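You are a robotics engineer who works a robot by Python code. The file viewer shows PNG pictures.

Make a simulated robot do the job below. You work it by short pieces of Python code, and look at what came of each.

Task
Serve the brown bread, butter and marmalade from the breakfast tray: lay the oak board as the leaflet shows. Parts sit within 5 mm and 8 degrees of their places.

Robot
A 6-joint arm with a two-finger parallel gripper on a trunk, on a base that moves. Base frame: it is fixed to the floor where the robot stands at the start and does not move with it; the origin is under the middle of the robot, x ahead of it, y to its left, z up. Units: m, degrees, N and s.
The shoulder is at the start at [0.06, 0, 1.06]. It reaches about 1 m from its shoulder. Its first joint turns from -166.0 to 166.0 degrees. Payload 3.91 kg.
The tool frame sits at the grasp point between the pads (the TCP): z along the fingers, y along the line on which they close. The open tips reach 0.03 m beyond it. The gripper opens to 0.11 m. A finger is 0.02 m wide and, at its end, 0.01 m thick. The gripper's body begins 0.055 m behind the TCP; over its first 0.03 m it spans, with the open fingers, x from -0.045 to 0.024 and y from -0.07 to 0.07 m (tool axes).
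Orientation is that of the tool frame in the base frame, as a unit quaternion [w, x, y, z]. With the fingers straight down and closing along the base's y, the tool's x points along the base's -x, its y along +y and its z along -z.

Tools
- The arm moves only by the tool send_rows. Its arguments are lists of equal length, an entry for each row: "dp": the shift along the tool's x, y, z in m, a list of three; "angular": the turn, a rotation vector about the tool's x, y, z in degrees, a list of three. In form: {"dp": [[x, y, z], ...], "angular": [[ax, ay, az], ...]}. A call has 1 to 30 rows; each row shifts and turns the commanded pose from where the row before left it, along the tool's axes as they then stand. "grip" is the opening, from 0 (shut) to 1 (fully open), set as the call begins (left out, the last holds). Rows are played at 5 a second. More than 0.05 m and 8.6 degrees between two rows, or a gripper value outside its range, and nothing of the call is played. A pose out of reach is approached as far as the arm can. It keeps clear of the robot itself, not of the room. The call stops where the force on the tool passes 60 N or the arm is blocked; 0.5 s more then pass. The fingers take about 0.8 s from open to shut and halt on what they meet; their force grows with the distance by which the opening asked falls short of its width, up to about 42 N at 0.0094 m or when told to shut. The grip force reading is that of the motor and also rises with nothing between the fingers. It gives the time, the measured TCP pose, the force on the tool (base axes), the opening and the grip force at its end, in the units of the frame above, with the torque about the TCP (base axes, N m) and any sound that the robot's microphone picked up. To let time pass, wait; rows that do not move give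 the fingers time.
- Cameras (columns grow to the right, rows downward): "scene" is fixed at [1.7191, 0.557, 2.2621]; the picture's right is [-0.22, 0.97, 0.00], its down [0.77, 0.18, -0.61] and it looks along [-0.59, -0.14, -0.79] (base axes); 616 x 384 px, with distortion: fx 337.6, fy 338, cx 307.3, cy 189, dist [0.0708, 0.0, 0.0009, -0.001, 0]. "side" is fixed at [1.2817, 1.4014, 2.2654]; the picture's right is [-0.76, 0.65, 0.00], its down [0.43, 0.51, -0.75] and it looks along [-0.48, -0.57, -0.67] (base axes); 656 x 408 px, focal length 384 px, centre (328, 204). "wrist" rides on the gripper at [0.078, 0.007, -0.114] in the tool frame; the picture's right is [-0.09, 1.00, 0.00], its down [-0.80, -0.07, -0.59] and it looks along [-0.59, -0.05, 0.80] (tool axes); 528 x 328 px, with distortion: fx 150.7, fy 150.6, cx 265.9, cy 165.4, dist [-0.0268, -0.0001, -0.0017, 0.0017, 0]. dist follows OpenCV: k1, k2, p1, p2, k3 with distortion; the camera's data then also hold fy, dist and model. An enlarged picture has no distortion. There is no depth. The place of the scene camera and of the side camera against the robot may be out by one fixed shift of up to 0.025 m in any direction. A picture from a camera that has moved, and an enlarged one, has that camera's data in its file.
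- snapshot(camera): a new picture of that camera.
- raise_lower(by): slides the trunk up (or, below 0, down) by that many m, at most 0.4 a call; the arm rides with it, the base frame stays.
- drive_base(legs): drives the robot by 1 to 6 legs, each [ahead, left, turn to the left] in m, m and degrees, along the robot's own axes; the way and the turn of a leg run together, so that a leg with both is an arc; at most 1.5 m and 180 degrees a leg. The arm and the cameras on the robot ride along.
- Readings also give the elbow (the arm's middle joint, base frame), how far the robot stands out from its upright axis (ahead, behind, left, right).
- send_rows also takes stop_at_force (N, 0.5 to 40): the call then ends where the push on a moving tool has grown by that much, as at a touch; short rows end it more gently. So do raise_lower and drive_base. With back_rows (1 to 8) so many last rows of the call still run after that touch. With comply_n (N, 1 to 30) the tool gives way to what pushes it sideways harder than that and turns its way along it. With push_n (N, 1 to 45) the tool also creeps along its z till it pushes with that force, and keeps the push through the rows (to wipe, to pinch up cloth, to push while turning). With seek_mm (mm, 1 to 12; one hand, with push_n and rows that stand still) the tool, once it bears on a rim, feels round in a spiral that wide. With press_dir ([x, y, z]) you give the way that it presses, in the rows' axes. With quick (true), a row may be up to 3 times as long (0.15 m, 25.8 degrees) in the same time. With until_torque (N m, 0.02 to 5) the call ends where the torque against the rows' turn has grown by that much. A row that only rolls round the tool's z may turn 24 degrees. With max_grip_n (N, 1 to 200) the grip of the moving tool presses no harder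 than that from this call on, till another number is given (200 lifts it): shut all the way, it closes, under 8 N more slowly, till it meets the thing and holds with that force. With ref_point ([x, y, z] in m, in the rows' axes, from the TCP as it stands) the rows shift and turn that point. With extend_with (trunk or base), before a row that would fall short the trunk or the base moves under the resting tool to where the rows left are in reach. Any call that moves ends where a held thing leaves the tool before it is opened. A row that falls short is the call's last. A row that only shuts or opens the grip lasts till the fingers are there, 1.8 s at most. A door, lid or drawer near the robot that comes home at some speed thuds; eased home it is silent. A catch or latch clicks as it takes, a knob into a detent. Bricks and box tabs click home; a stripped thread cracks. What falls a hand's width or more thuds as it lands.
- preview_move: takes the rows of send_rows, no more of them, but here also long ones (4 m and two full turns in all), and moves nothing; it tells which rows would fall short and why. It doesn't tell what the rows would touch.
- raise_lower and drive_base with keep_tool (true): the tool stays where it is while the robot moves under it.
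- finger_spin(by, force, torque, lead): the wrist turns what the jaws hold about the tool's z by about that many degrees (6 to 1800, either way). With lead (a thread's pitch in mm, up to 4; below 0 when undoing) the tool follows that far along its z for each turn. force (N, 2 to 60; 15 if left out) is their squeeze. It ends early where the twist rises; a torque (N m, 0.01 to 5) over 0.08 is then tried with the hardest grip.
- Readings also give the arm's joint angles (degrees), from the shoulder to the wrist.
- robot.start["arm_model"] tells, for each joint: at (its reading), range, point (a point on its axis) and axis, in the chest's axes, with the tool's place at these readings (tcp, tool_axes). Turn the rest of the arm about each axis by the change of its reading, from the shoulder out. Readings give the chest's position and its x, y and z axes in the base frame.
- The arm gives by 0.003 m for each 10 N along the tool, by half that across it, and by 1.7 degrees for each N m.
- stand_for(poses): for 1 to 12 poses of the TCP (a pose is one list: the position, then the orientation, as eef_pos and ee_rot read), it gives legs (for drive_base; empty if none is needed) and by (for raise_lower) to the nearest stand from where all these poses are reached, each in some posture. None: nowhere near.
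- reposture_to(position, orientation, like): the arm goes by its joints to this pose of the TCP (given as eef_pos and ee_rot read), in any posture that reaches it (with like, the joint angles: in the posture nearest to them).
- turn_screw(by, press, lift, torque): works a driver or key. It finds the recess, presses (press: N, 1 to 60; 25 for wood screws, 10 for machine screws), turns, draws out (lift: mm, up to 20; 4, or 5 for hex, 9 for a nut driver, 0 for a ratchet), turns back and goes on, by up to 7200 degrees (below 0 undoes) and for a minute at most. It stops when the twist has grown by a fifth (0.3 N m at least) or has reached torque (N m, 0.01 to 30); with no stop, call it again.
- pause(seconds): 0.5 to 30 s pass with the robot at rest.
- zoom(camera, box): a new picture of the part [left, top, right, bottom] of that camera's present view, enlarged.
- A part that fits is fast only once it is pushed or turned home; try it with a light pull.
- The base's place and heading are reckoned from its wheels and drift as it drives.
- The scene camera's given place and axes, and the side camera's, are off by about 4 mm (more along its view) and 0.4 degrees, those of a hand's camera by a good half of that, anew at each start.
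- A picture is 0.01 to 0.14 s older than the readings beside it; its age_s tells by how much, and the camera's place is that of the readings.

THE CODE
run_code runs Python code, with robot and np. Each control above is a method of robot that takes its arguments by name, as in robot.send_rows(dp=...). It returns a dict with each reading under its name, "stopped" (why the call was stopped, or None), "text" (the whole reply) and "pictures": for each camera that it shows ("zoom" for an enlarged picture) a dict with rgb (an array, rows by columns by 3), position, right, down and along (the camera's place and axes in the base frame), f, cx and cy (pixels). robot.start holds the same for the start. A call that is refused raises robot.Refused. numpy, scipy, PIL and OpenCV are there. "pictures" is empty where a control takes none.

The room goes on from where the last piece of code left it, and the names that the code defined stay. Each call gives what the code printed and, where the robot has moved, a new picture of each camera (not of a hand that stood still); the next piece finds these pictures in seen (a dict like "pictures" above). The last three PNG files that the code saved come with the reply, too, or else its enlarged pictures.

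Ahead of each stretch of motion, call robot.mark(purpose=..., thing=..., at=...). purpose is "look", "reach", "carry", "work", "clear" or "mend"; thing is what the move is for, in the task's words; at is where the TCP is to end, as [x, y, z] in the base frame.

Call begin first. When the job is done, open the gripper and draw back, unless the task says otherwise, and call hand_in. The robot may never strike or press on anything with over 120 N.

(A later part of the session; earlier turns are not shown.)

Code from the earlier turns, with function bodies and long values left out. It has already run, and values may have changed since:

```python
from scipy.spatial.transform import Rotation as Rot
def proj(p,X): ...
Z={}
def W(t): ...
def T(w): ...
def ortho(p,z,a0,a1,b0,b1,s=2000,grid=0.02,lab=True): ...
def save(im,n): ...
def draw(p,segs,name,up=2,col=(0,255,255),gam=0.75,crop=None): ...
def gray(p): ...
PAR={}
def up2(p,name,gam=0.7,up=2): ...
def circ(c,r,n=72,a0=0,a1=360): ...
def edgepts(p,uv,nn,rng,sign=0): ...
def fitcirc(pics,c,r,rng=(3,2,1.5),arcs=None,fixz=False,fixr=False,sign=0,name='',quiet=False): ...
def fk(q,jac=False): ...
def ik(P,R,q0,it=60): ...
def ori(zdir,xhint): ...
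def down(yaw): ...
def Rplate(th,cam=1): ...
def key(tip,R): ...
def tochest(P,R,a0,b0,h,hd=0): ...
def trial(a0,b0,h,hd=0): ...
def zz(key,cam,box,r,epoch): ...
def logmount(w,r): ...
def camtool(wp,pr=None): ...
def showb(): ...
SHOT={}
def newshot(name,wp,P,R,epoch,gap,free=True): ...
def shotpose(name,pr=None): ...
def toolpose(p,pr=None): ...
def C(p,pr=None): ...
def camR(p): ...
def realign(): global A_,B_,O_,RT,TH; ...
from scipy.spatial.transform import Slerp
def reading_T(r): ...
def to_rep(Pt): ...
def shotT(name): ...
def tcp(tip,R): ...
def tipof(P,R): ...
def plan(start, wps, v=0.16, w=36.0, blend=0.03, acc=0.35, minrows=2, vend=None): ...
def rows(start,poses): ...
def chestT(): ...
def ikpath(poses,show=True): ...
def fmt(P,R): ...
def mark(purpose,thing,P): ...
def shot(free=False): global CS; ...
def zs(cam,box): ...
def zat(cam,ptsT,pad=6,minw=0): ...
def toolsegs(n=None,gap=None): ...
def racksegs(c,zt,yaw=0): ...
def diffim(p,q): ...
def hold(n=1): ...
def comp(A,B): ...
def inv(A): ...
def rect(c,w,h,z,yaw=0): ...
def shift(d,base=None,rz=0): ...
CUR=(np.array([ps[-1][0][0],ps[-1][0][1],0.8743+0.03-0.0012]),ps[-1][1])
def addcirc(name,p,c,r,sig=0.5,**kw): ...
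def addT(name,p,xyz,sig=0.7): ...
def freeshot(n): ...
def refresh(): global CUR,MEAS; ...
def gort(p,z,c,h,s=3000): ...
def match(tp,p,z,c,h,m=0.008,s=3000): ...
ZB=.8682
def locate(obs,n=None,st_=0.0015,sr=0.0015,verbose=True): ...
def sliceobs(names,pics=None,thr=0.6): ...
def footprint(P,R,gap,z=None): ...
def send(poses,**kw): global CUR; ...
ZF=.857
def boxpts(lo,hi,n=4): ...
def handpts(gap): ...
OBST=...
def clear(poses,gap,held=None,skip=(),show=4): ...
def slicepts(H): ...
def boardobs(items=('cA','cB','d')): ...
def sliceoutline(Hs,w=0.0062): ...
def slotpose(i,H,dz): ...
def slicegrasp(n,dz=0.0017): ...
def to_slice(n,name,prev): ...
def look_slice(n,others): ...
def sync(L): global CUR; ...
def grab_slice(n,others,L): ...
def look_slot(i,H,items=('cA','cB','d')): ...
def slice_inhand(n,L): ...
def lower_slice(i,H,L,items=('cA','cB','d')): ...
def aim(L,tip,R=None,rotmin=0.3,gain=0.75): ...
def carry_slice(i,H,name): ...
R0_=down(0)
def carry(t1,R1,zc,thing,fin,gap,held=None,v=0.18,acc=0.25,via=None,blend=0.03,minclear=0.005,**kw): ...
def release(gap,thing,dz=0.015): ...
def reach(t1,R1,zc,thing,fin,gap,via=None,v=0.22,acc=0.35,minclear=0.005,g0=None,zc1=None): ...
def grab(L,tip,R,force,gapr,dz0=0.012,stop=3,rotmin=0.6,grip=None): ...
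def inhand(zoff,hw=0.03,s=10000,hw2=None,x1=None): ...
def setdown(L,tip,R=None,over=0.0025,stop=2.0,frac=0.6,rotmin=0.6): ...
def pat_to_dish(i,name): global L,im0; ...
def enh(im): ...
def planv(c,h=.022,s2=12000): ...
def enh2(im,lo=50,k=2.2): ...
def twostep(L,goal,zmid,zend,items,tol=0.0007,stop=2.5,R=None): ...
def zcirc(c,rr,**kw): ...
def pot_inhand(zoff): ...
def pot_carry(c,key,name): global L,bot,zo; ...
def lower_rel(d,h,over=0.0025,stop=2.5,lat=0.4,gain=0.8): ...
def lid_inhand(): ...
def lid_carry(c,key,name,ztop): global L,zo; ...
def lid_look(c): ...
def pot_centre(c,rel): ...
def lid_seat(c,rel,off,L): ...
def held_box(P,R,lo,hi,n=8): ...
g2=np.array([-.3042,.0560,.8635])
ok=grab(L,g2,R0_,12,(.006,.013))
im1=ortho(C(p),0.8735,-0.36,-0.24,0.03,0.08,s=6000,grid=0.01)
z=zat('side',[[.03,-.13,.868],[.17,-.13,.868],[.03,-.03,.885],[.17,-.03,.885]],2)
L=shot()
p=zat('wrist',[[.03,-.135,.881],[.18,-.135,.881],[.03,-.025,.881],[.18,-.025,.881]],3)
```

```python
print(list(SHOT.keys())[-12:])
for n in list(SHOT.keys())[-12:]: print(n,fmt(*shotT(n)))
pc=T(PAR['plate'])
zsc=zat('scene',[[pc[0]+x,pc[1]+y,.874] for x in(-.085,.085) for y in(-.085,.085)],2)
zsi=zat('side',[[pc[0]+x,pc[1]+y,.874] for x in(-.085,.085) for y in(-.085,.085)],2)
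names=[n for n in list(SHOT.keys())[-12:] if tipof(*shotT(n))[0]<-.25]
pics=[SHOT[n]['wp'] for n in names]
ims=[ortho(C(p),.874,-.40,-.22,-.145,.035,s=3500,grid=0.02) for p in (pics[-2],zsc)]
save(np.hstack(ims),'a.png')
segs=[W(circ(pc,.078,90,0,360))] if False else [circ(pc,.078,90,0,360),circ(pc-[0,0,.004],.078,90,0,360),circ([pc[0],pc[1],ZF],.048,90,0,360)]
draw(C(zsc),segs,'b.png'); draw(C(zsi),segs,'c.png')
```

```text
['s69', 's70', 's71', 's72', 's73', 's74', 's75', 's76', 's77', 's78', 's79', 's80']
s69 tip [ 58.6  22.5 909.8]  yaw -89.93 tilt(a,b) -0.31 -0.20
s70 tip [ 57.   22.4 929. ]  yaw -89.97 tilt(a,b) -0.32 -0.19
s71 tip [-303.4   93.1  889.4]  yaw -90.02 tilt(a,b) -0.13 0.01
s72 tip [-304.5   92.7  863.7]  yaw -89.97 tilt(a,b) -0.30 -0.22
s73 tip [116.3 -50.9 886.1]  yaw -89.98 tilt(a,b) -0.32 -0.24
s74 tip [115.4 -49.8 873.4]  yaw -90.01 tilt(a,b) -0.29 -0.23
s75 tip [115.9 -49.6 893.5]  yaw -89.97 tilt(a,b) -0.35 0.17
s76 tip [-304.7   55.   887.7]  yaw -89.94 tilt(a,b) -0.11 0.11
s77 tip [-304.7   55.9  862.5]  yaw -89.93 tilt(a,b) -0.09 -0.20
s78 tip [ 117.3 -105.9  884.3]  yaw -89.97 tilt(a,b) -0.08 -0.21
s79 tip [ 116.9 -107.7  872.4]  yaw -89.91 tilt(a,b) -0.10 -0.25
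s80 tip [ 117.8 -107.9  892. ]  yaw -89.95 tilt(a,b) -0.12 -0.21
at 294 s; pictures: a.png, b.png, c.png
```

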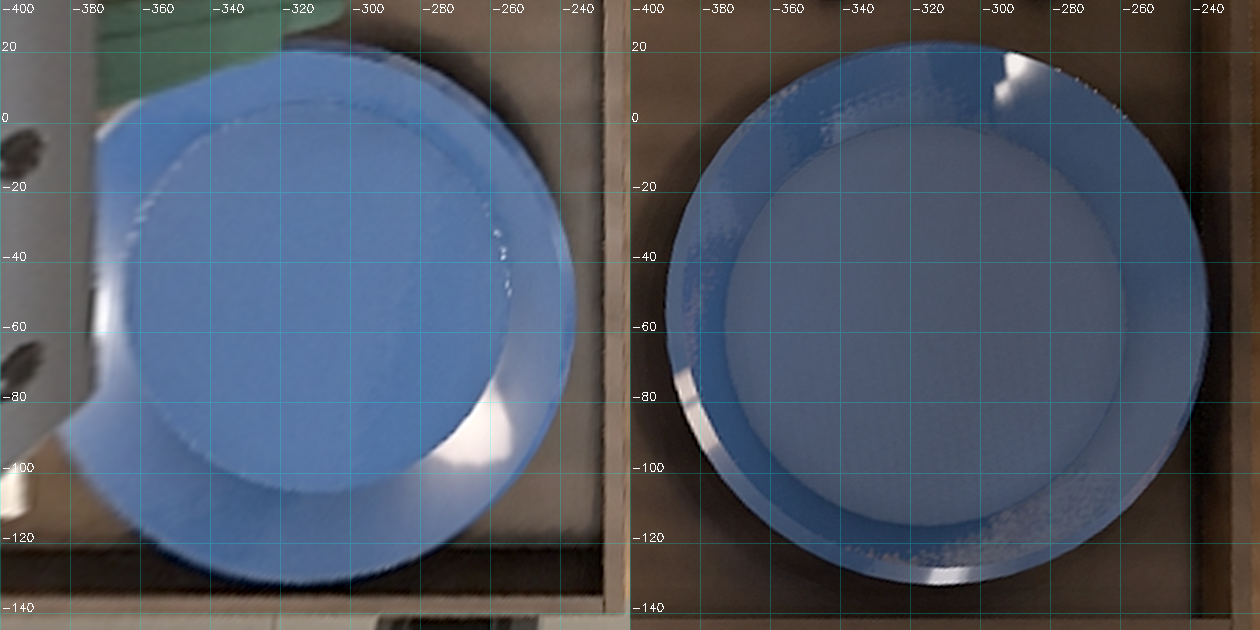

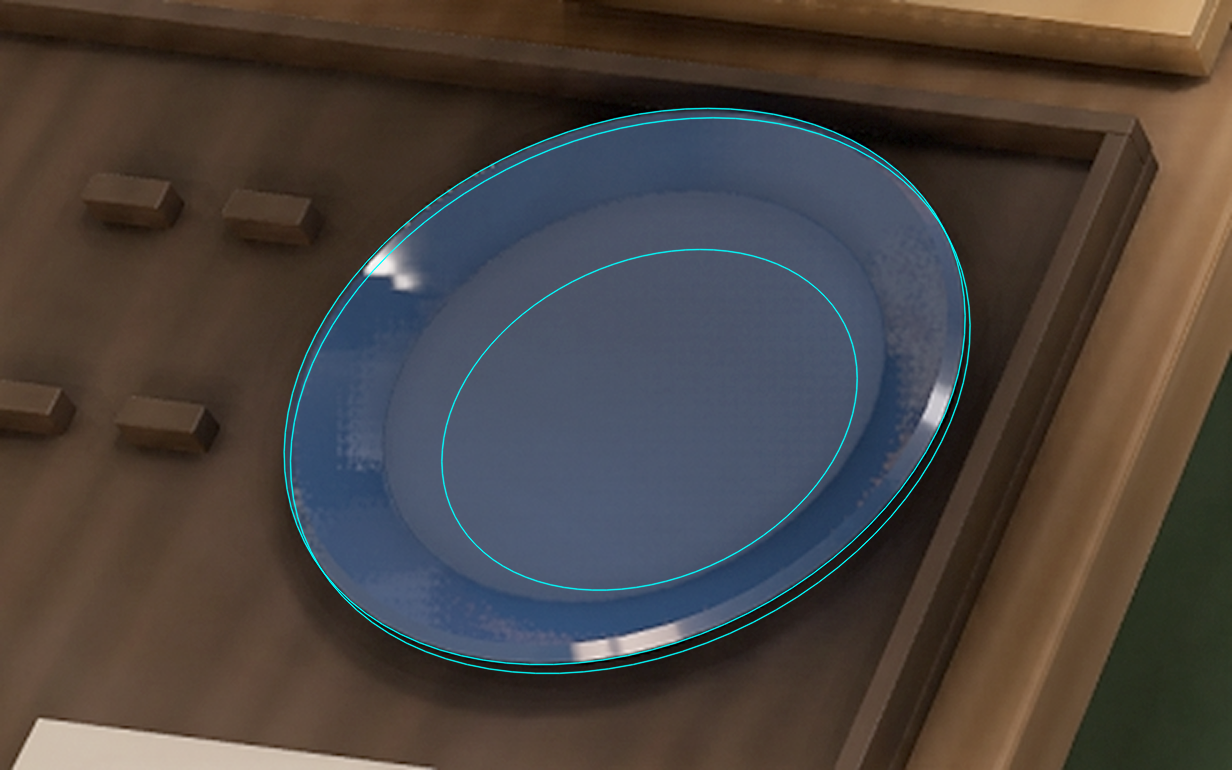

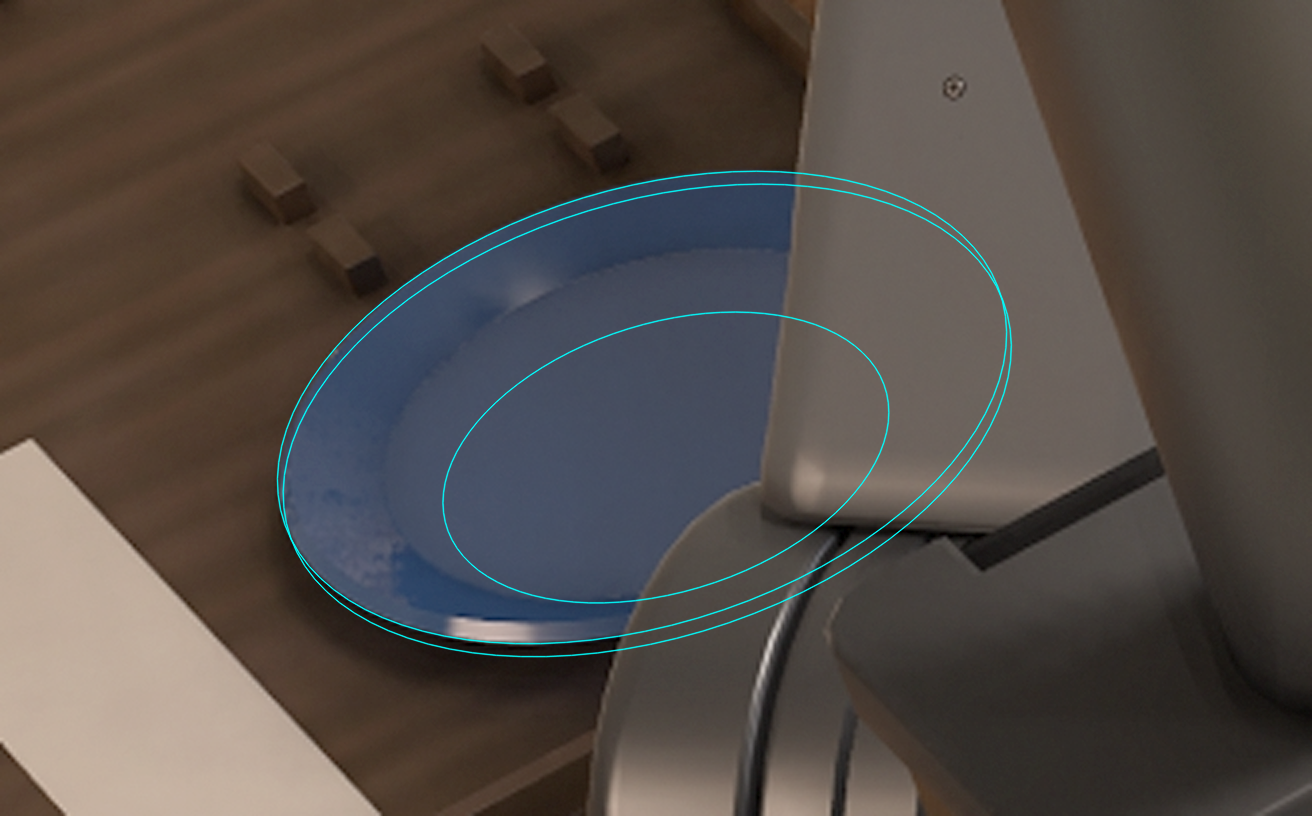

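```python
p=Z['w_plate_low']
im=draw(C(p),[],None,up=5,gam=0.45,crop=(1300,500,2640,1400)); save(im,'a.png')
im=draw(C(p),[circ(pc,.0777,180,0,360),circ([pc[0],pc[1],ZF],.048,180,0,360),circ([pc[0],pc[1],ZF],.0777,180,0,360)],'b.png',up=5,gam=0.45,crop=(1300,500,2640,1400))
```

```text
at 294 s; pictures: a.png, b.png
```

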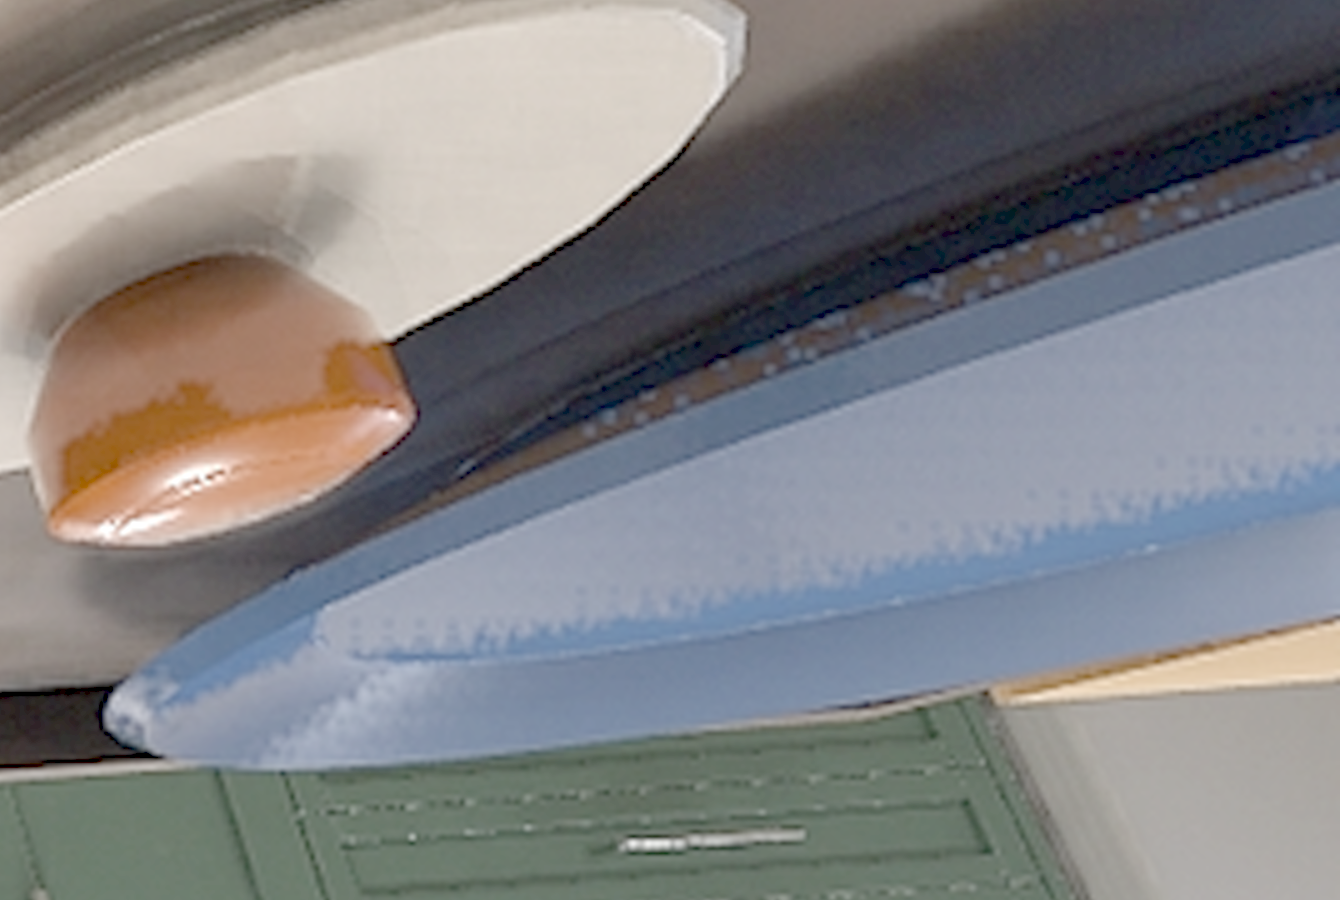

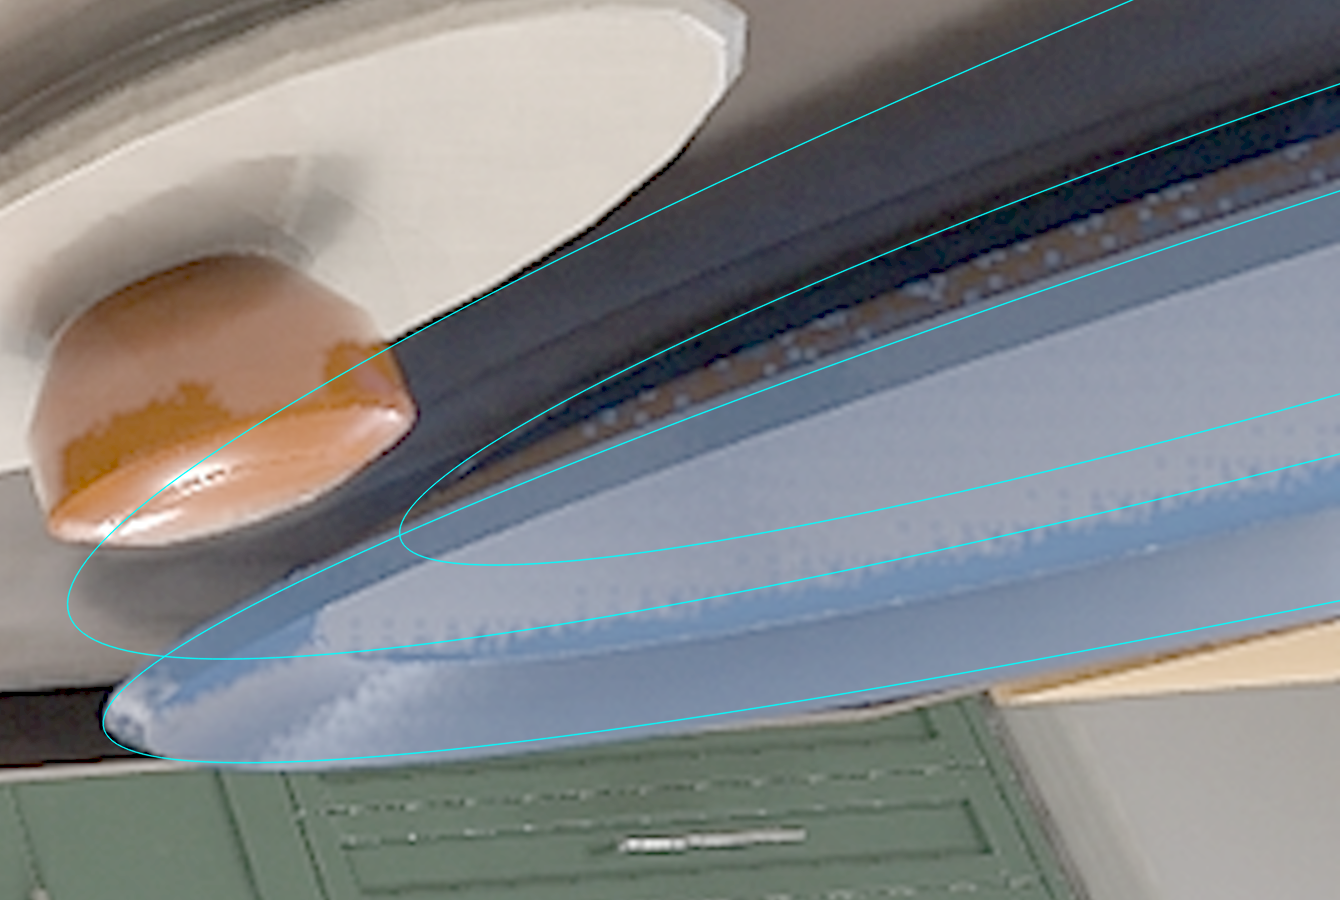

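```python
RP=Rplate(30,-1)
t0=tipof(*CUR)
hov=np.array([-.399,-.0542,.881])
OBST['trests']=(-.338,-.268,.046,.103,.866)
def slerp(Ra,Rb,f): return Slerp([0,1],Rot.from_matrix([Ra,Rb]))(f).as_matrix()
print(np.degrees(Rot.from_matrix(R0_.T@RP).magnitude()))
Rm=slerp(R0_,RP,0.93)
w=[(tcp([t0[0],t0[1],.93],CUR[1]),CUR[1]),(tcp([-.385,-.056,.935],Rm),Rm),(tcp([-.408,-.0542,.905],RP),RP),(tcp(hov,RP),RP)]
ps=plan(CUR,w,v=0.2,acc=0.3,w=38,blend=0.025); Q=ikpath(ps); print(Q.round(0))
clear(ps,.017,show=8)
for (P,R) in ps: print((tipof(P,R)*1000).round(0))
dp,an=rows(CUR,ps[:30]); print(robot.preview_move(dp=dp,angular=an)['text'])
# place side
for th in (20,24,28):
    R=Rplate(th,-1); ikpath(ps+[(tcp([a,-.057,z],R),R) for a,z in((-.38,.90),(-.27,.91),(-.165,.91),(-.165,.88))])
```

```text
104.47751218592994
rows 20 end q [-38.  56. 106. -47.  72.  75.] margin [114.  62.  23.  71.  42.  32.] max step [11.  5.  9. 34.  9. 41.]
[[  49.   52.   70.   -0.   58. -140.]
 [  50.   51.   70.   -0.   58. -140.]
 [  49.   50.   70.   -0.   60. -140.]
 [  49.   47.   73.    0.   58. -137.]
 [  46.   43.   82.   -0.   50. -129.]
 [  42.   39.   90.   -2.   41. -118.]
 [  38.   36.   98.   -8.   32. -104.]
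 [  32.   33.  107.  -20.   23.  -82.]
 [  28.   32.  116.  -46.   16.  -47.]
 [  26.   31.  123.  -80.   16.   -6.]
 [  20.   30.  127.  -93.   22.   19.]
 [  11.   31.  129.  -93.   29.   33.]
 [   1.   33.  129.  -87.   37.   42.]
 [ -10.   35.  128.  -78.   45.   50.]
 [ -19.   38.  124.  -69.   52.   55.]
 [ -27.   41.  120.  -60.   59.   59.]
 [ -33.   44.  114.  -52.   67.   63.]
 [ -37.   49.  108.  -47.   72.   68.]
 [ -38.   53.  106.  -46.   73.   72.]
 [ -38.   56.  105.  -46.   72.   74.]
 [ -38.   56.  106.  -47.   72.   75.]]
clear [(('tips', 'tray'), 7.9, 19), (('tips', 'plate'), 12.8, 19), (('body', 'tray'), 13.7, 19), (('tips', 'table'), 13.9, 19), (('tips', 'spB'), 14.0, 0), (('fing', 'tray'), 17.1, 19), (('tips', 'rests'), 18.0, 0), (('body', 'table'), 19.7, 19)]
[ 117. -108.  900.]
[ 116. -108.  915.]
[ 103. -106.  928.]
[  70. -101.  929.]
[ 33. -96. 929.]
[ -3. -91. 929.]
[-39. -87. 929.]
[-75. -83. 929.]
[-111.  -79.  930.]
[-147.  -75.  930.]
[-183.  -71.  931.]
[-219.  -68.  931.]
[-255.  -65.  932.]
[-292.  -62.  933.]
[-328.  -60.  934.]
[-365.  -57.  934.]
[-394.  -55.  922.]
[-402.  -54.  901.]
[-401.  -54.  886.]
[-399.  -54.  881.]
every row is in reach
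rows 24 end q [ -3.  60. 118. -87.  70.  88.] margin [114.  58.  23.  71.  35.  32.] max step [18.  5.  9. 34.  9. 41.]
rows 24 end q [ -2.  57. 119. -87.  66.  86.] margin [114.  61.  23.  71.  38.  32.] max step [19.  5.  9. 34.  9. 41.]
rows 24 end q [ -1.  55. 119. -86.  62.  83.] margin [114.  62.  23.  71.  42.  32.] max step [19.  5.  9. 34.  9. 41.]
at 294 s; pictures: scene, wrist, side
```

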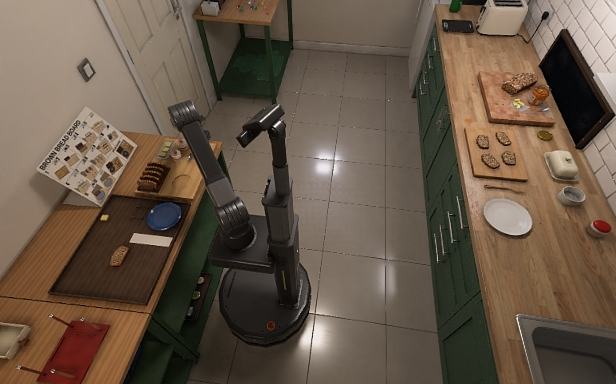

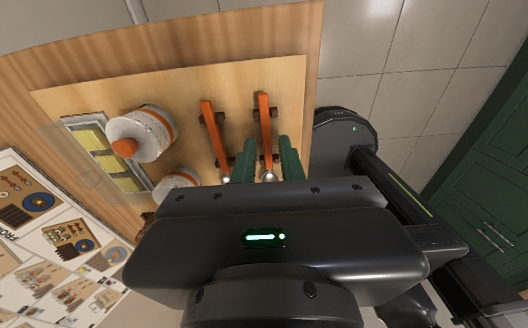

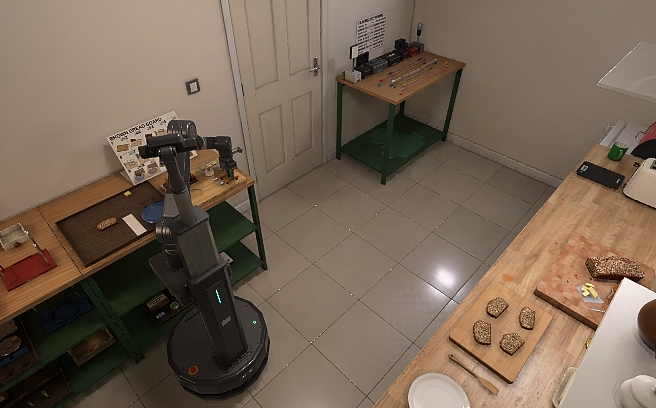

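```python
def Rmix(yaw,th):  # yaw of camera from 0 to -90 about vertical, then tilt toward +a
    return Rot.from_euler('y',-(90-th),degrees=True).as_matrix()@down(yaw)
print(np.abs(Rmix(-90,30)-RP).max())
w=[(tcp([t0[0],t0[1],.93],CUR[1]),CUR[1])]
for a,b,z,yw,th in ((-.10,-.08,.935,-50,88),(-.25,-.065,.935,-78,68),(-.38,-.056,.935,-90,38)):
    R=Rmix(yw,th); w.append((tcp([a,b,z],R),R))
w+=[(tcp([-.408,-.0542,.905],RP),RP),(tcp(hov,RP),RP)]
ps=plan(CUR,w,v=0.2,acc=0.3,w=37,blend=0.03); Q=ikpath(ps); print(Q.round(0))
clear(ps,.017,show=8)
am=robot.start['arm_model']; print(am)
```

```text
2.7755575615628914e-16
rows 22 end q [-38.  56. 106. -47.  72.  75.] margin [114.  62.  35. 117.  42.  32.] max step [ 8.  6.  5.  8.  8. 20.]
[[  49.   52.   70.   -0.   58. -140.]
 [  50.   51.   70.   -0.   58. -140.]
 [  49.   50.   70.   -0.   60. -139.]
 [  48.   48.   72.   -0.   60. -136.]
 [  46.   45.   77.   -0.   58. -126.]
 [  43.   43.   81.   -1.   55. -116.]
 [  40.   40.   86.   -1.   53. -105.]
 [  37.   38.   90.   -1.   51.  -95.]
 [  33.   36.   93.   -2.   49.  -83.]
 [  30.   35.   97.   -2.   48.  -72.]
 [  24.   33.  101.   -6.   44.  -58.]
 [  18.   31.  106.  -13.   40.  -40.]
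 [  11.   30.  111.  -21.   37.  -20.]
 [   4.   29.  114.  -29.   38.   -1.]
 [  -3.   30.  116.  -35.   40.   17.]
 [ -10.   32.  117.  -42.   44.   34.]
 [ -18.   34.  117.  -46.   50.   47.]
 [ -25.   38.  115.  -47.   57.   57.]
 [ -31.   42.  112.  -46.   65.   64.]
 [ -36.   48.  108.  -45.   71.   69.]
 [ -38.   53.  106.  -46.   73.   73.]
 [ -38.   55.  106.  -46.   72.   74.]
 [ -38.   56.  106.  -47.   72.   75.]]
clear [(('tips', 'tray'), 7.9, 21), (('tips', 'plate'), 12.8, 21), (('body', 'tray'), 13.7, 21), (('tips', 'table'), 13.9, 21), (('tips', 'spB'), 14.4, 0), (('fing', 'tray'), 17.1, 21), (('tips', 'rests'), 18.4, 0), (('body', 'table'), 19.7, 21)]
{'at': [-8.75, 9.17, 0.0, 86.69, -0.01, 84.12, 8.81], 'range': [[-164.0, 164.0], [-84.0, 118.0], [0.0, 0.0], [2.0, 152.0], [-164.0, 164.0], [-115.0, 115.0], [-172.0, 172.0]], 'point': [[0.0597, 0.0, -0.1799], [0.0596, 0.0, 0.0001], [0.0799, 0.0031, 0.1275], [0.0784, 0.0029, 0.4326], [0.1866, 0.0195, 0.3711], [0.4372, -0.0078, 0.3462], [0.4373, -0.0078, 0.2762]], 'axis': [[0.0004, 0.0, -1.0], [-0.1521, 0.9884, 0.0], [0.0, 0.0, 0.0], [-0.1521, 0.9884, 0.0], [0.9832, 0.1513, -0.1018], [-0.1521, 0.9884, -0.0002], [0.0007, -0.0001, -1.0]], 'slides': [False, False, False, False, False, False, False], 'tcp': [0.4374, -0.0078, 0.1412], 'tool_axes': [[-1.0, 0.001, -0.0007], [0.001, 1.0, -0.0001], [0.0007, -0.0001, -1.0]]}
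at 294 s; pictures: none, as the robot has not moved
```

```python
mark('reach','plate',tcp([-.3745,-.0542,.8735],RP))
r=send(ps,grip=.017/.11,max_grip_n=200)
L=shot(); L=shotT(CS); print(fmt(*L))
def tiltof(R): return np.degrees(np.arcsin(-R[2,2])), np.degrees(np.arctan2(R[1,2],R[0,2])), np.degrees(np.arcsin(R[2,0]))
print(tiltof(L[1]))
p=zat('wrist',[[-.43,-.054,.9],[-.39,-.11,.857],[-.39,0,.89],[-.33,-.054,.857]],4); Z['w_pl1']=p
def platesegs(c,R=np.eye(3)):
    out=[]
    for rr,h in ((.0777,.016),(.0745,.0185),(.058,.010),(.048,0)):
        t=np.linspace(0,2*np.pi,181); out.append(W(np.asarray(c)+np.stack([rr*np.cos(t),rr*np.sin(t),h+0*t],1)@R.T))
    return out
pb=np.array([pc[0],pc[1],ZF])
draw(C(p),platesegs(pb)+toolsegs(),'a.png'); up2(p,'b.png',0.55)
z=zat('side',[[-.50,-.054,.92],[-.39,-.11,.857],[-.39,0,.89],[-.33,-.054,.857]],4); up2(z,'c.png',0.6)
```

```text
t 299.9 tip [-398.   -53.8  880.5]  yaw 179.56 tilt(a,b) 59.80 0.01 | err [ 1.   0.4 -0.5] [ 0.19  0.2  -0.11] | F [0.7 0.2 0.8] gap 0.0173 gf 0.1 q [-37.2, 56.1, 0.0, 105.7, -47.1, 71.4, 74.9] None []
tip [-398.3  -53.3  880. ]  yaw 179.45 tilt(a,b) 59.76 -0.09
(np.float64(30.24294019174071), np.float64(-0.05264858567791245), np.float64(-0.21608988345005925))
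at 300 s; pictures: scene, wrist, side, a.png, b.png, c.png
```

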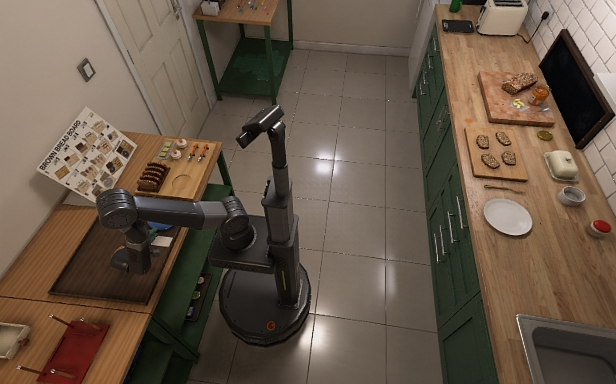

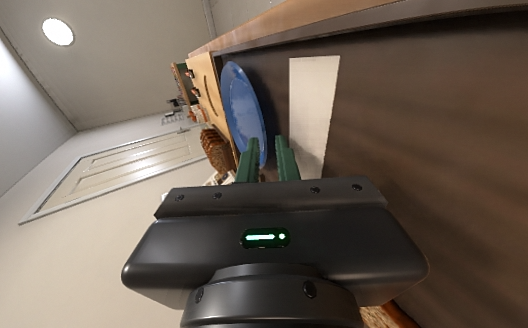

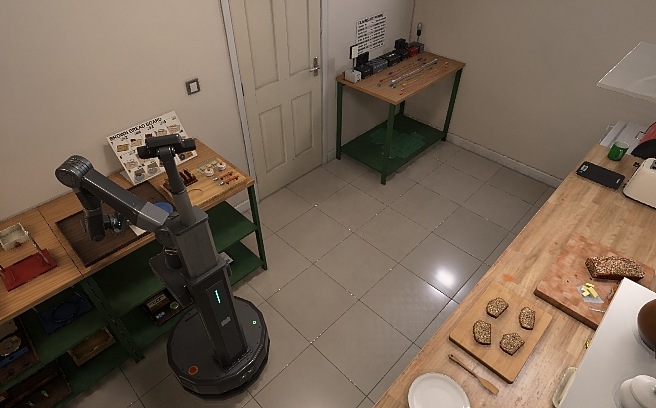

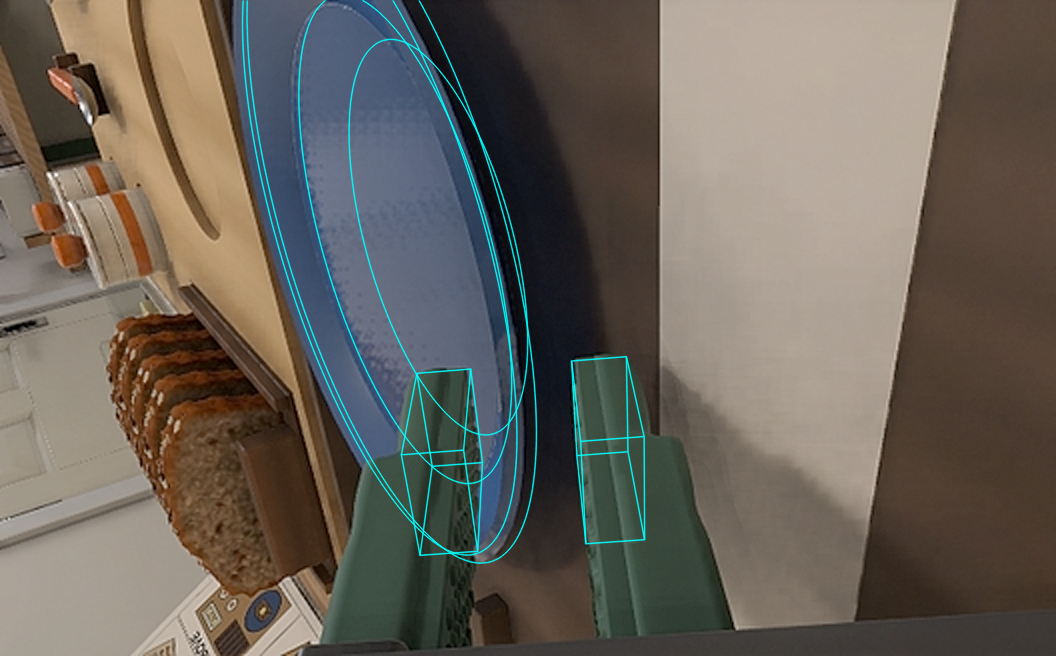

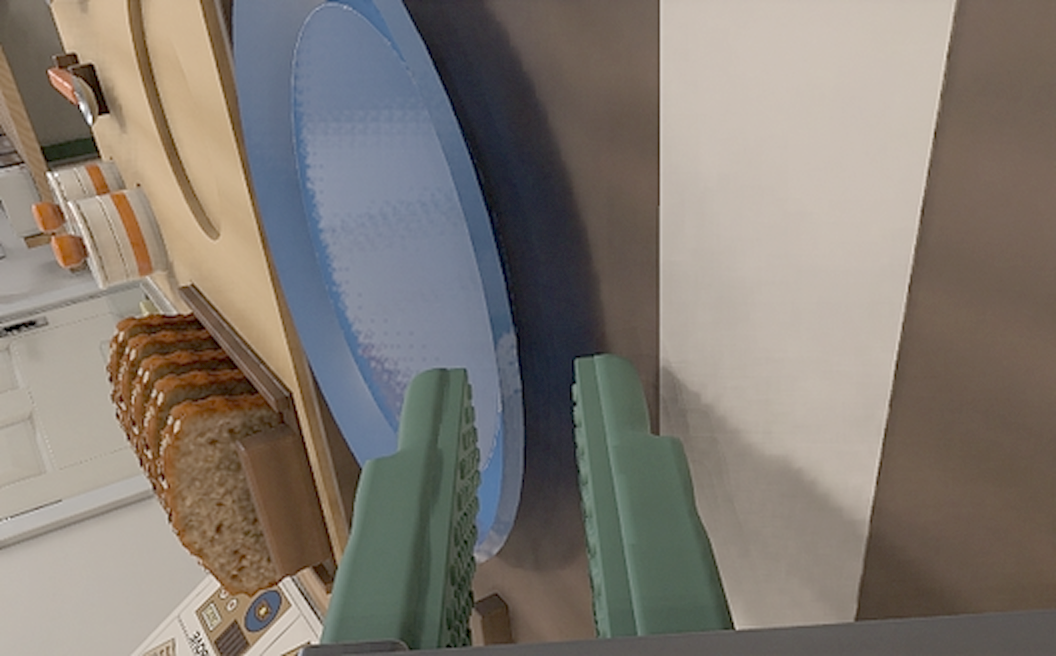

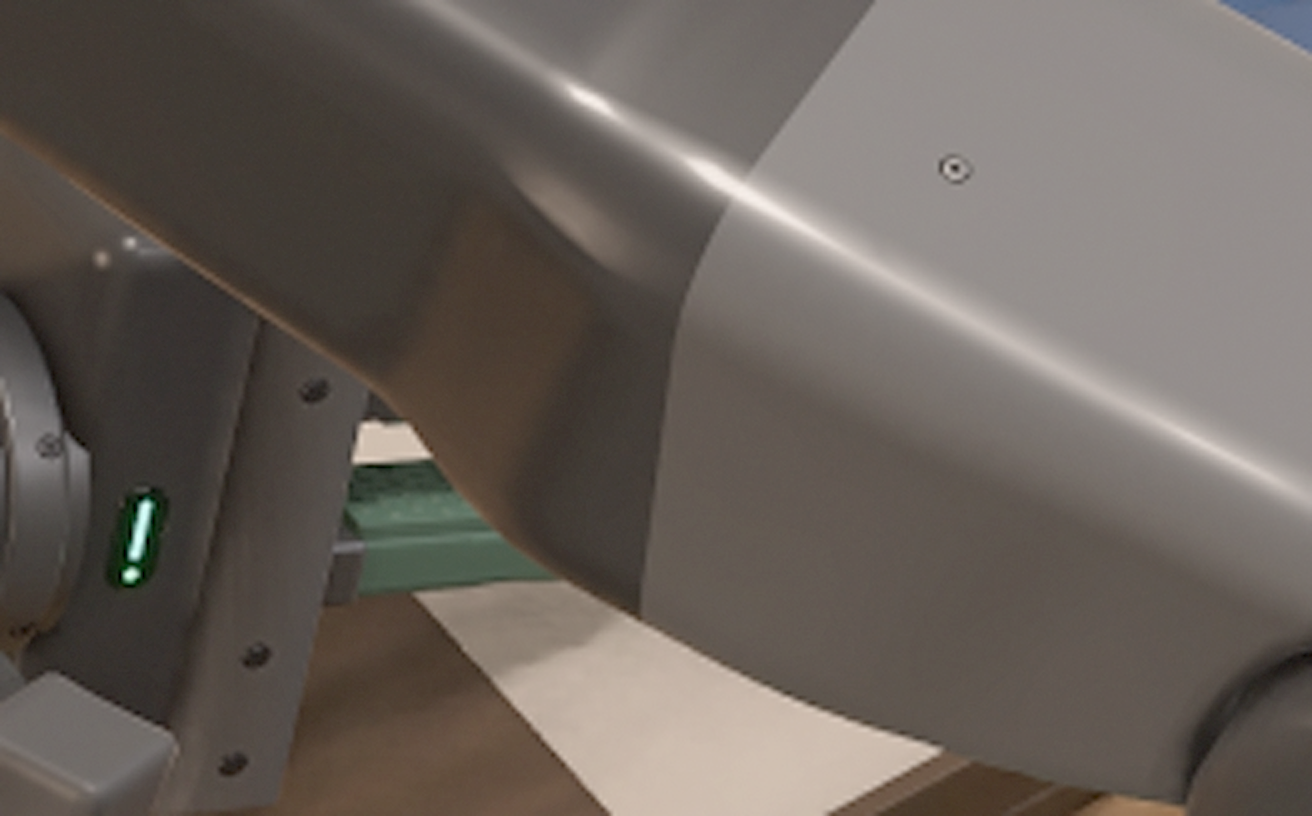

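```python
print({k:(T(v)*1000).round(1).tolist() for k,v in PAR.items() if np.ndim(v)==1 and len(v)==3})
p=zat('wrist',[[-.47,-.054,.857],[-.41,-.135,.857],[-.39,0.03,.89],[0,-.15,.87],[-.1,.1,.93]],4); Z['w_pl2']=p
cPt=T(PAR['cP'])
segs=platesegs(pb)+[circ(cPt,.0495,90,0,360),W(np.array([[-.195,-.15,ZB],[.195,-.15,ZB],[.195,.15,ZB],[-.195,.15,ZB],[-.195,-.15,ZB]]))]
draw(C(p),segs,'a.png',up=3)
up2(p,'b.png',0.55,up=3)
```

```text
{'shift': [661.2, -446.7, -9.6], 'scene_t': [665.6, -456.1, -0.4], 'scene_r': [660.8, -453.8, 2.2], 'side_t': [661.0, -452.2, -0.5], 'side_r': [663.4, -452.9, 1.1], 'wrist_t': [665.4, -454.8, -2.1], 'wrist_r': [665.0, -453.8, 0.8], 'bBL': [-194.5, 149.8, 868.2], 'bFL': [-194.4, -149.6, 868.1], 'bFR': [194.6, -149.6, 868.3], 'bBR': [194.3, 149.3, 868.4], 'rBL': [-182.9, 139.2, 868.2], 'rFL': [-182.7, 33.0, 868.2], 'rFR': [-16.5, 33.0, 868.2], 'rBR': [-16.3, 139.1, 868.1], 'dBL': [34.9, 135.2, 868.2], 'dFL': [34.8, 74.8, 868.2], 'dFR': [165.0, 74.9, 868.2], 'dBR': [165.1, 135.3, 868.2], 'napFR': [-410.5, -129.9, 858.1], 'napFL': [-458.7, -130.1, 858.2], 'napBL': [-458.6, 53.5, 857.3], 'knob1': [-433.4, -24.2, 881.2], 'dishBL': [-513.5, 236.8, 863.7], 'trayBL': [-718.7, 252.7, 870.0], 'cA': [58.0, 22.2, 868.2], 'cB': [141.7, 22.1, 868.3], 'cP': [-99.6, -59.6, 868.2], 'plate': [-312.1, -54.2, 873.8], 'pot1': [-428.8, 59.4, 898.3], 'pot2': [-265.1, 211.4, 897.4], 'lid1': [-433.8, -24.3, 866.1], 'lid2': [-335.0, 145.4, 865.4], 'slFL': [-649.9, -92.2, 868.8], 'slML': [-649.7, -16.7, 868.8], 'slBL': [-649.6, 58.8, 868.8], 'slFR': [-532.4, -92.4, 868.8], 'slMR': [-532.2, -16.9, 868.8], 'slBR': [-532.1, 58.6, 868.8]}
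at 300 s; pictures: a.png, b.png
```

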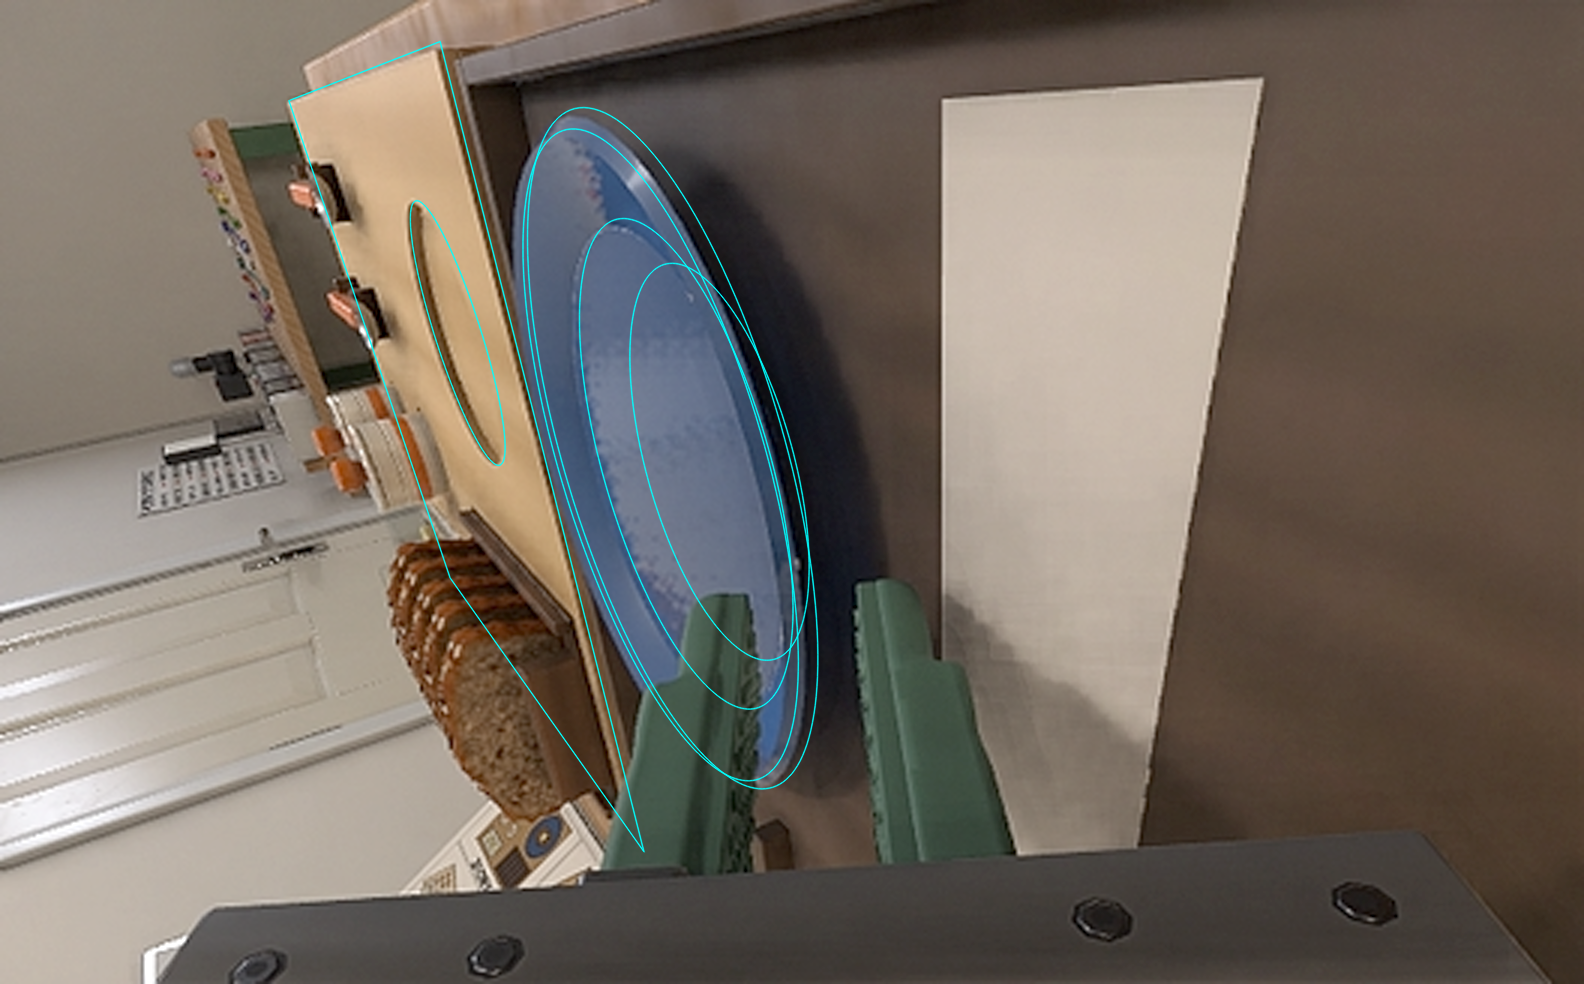

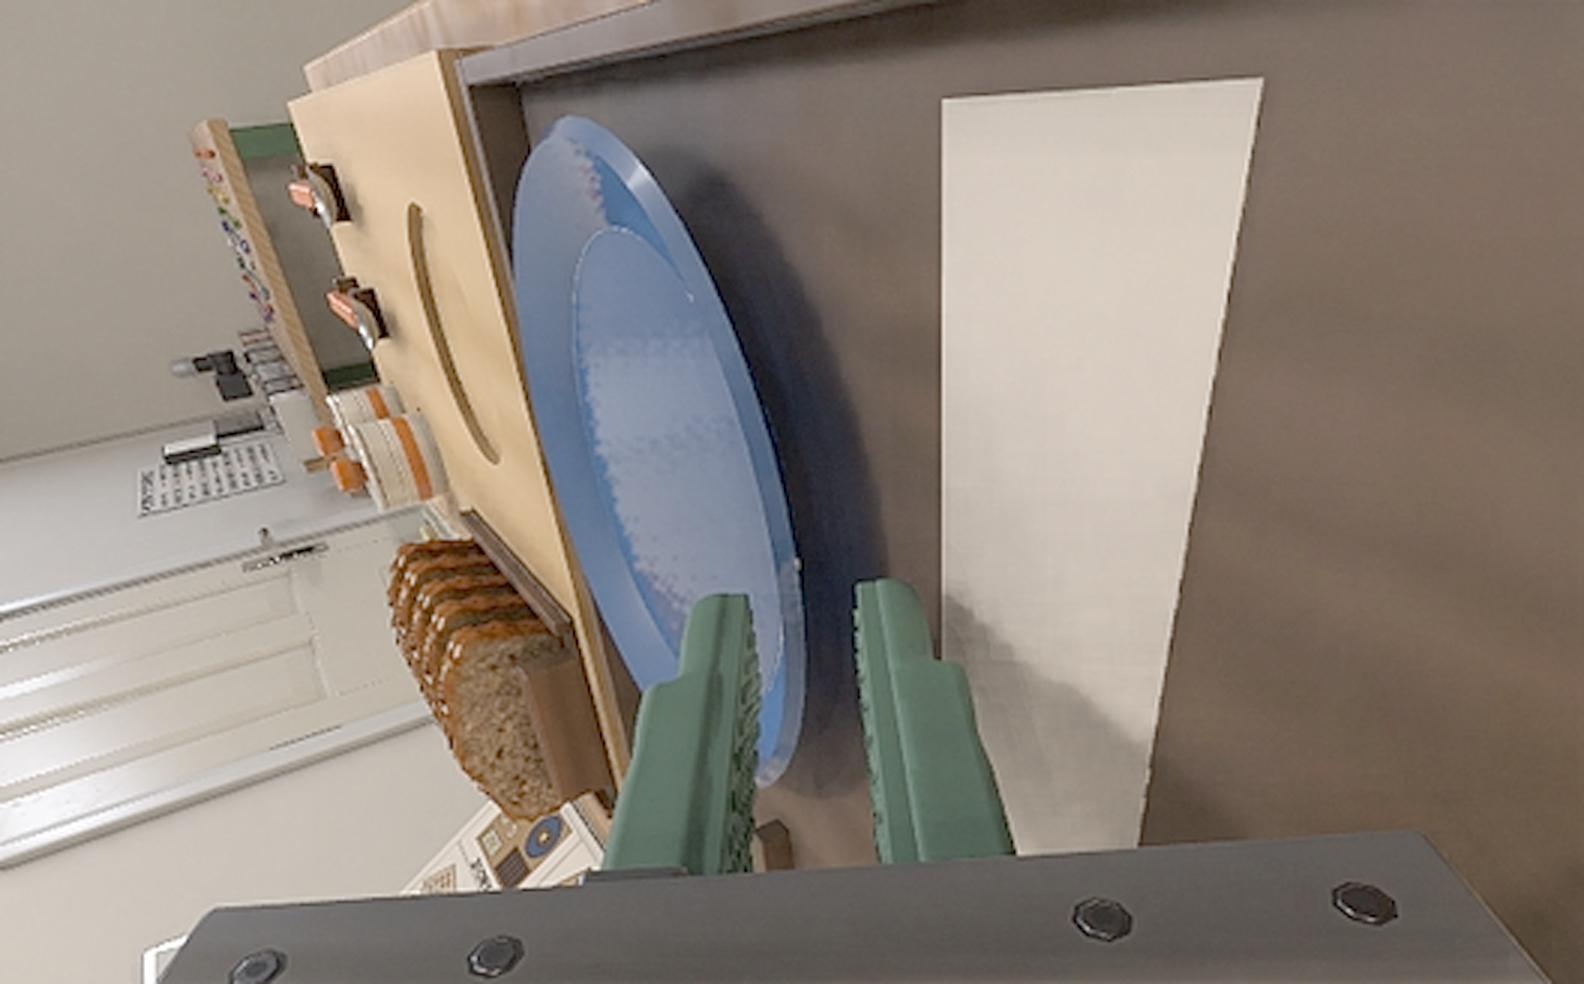

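```python
p=Z['w_pl2']
obs=[(p,np.array(u)/3.,PAR[k],.5) for k,u in (('napFR',(943,99.5)),('napFL',(1263.5,77.5)),('bFL',(438,48)),('bFR',(288,102.5)))]
for p_,u,X,s_ in obs: print((proj(C(p),X)-u).round(1))
L=locate(obs,st_=.002,sr=.002); print(tiltof(L[1]))
for p_,u,X,s_ in obs: print((proj(C(p),X)-u).round(1))
xo=fitcirc([zsc,p],[pc[0],pc[1],.8745],.0775,rng=(3,2,1.5),arcs=[(120,300),(150,280)],name='outer near')
xw=fitcirc([zsc,p],[pc[0],pc[1],.867],.057,rng=(3,2,1.5),arcs=[None,(-100,40)],name='well')
def ring(c,r): return circ(c,r,180,0,360)
draw(C(p),[ring(xo[:3],xo[3]),ring(xw[:3],xw[3]),circ(cPt,.0495,90,0,360)],'a.png',up=3,crop=(380,60,1000,860))
draw(C(zsc),[ring(xo[:3],xo[3]),ring(xw[:3],xw[3])],'b.png',up=2)
```

```text
[ 3.4 -4.7]
[ 8.5 -7.6]
[ 0.8 -1.4]
[ 0.4 -0.3]
located tip [-400.5  -54.6  879.8]  yaw 179.56 tilt(a,b) 59.73 0.10 moved [-2.2 -1.4 -0.3] rms 0.43 sd [0.5 0.2 0.6 2.  1.4 0.9] 4
(np.float64(30.27153264320624), np.float64(0.05793935351051626), np.float64(-0.2154117126618688))
[-0.4  0.1]
[ 0.2 -0.1]
[0.2 0.3]
[ 0.  -0.1]
outer near [-312.3  -54.4  874.5   77.7] med 0.1 [90, 88]
well [-312.6  -54.9  868.7   57.4] med 0.13 [86, 81]
at 300 s; pictures: a.png, b.png
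```

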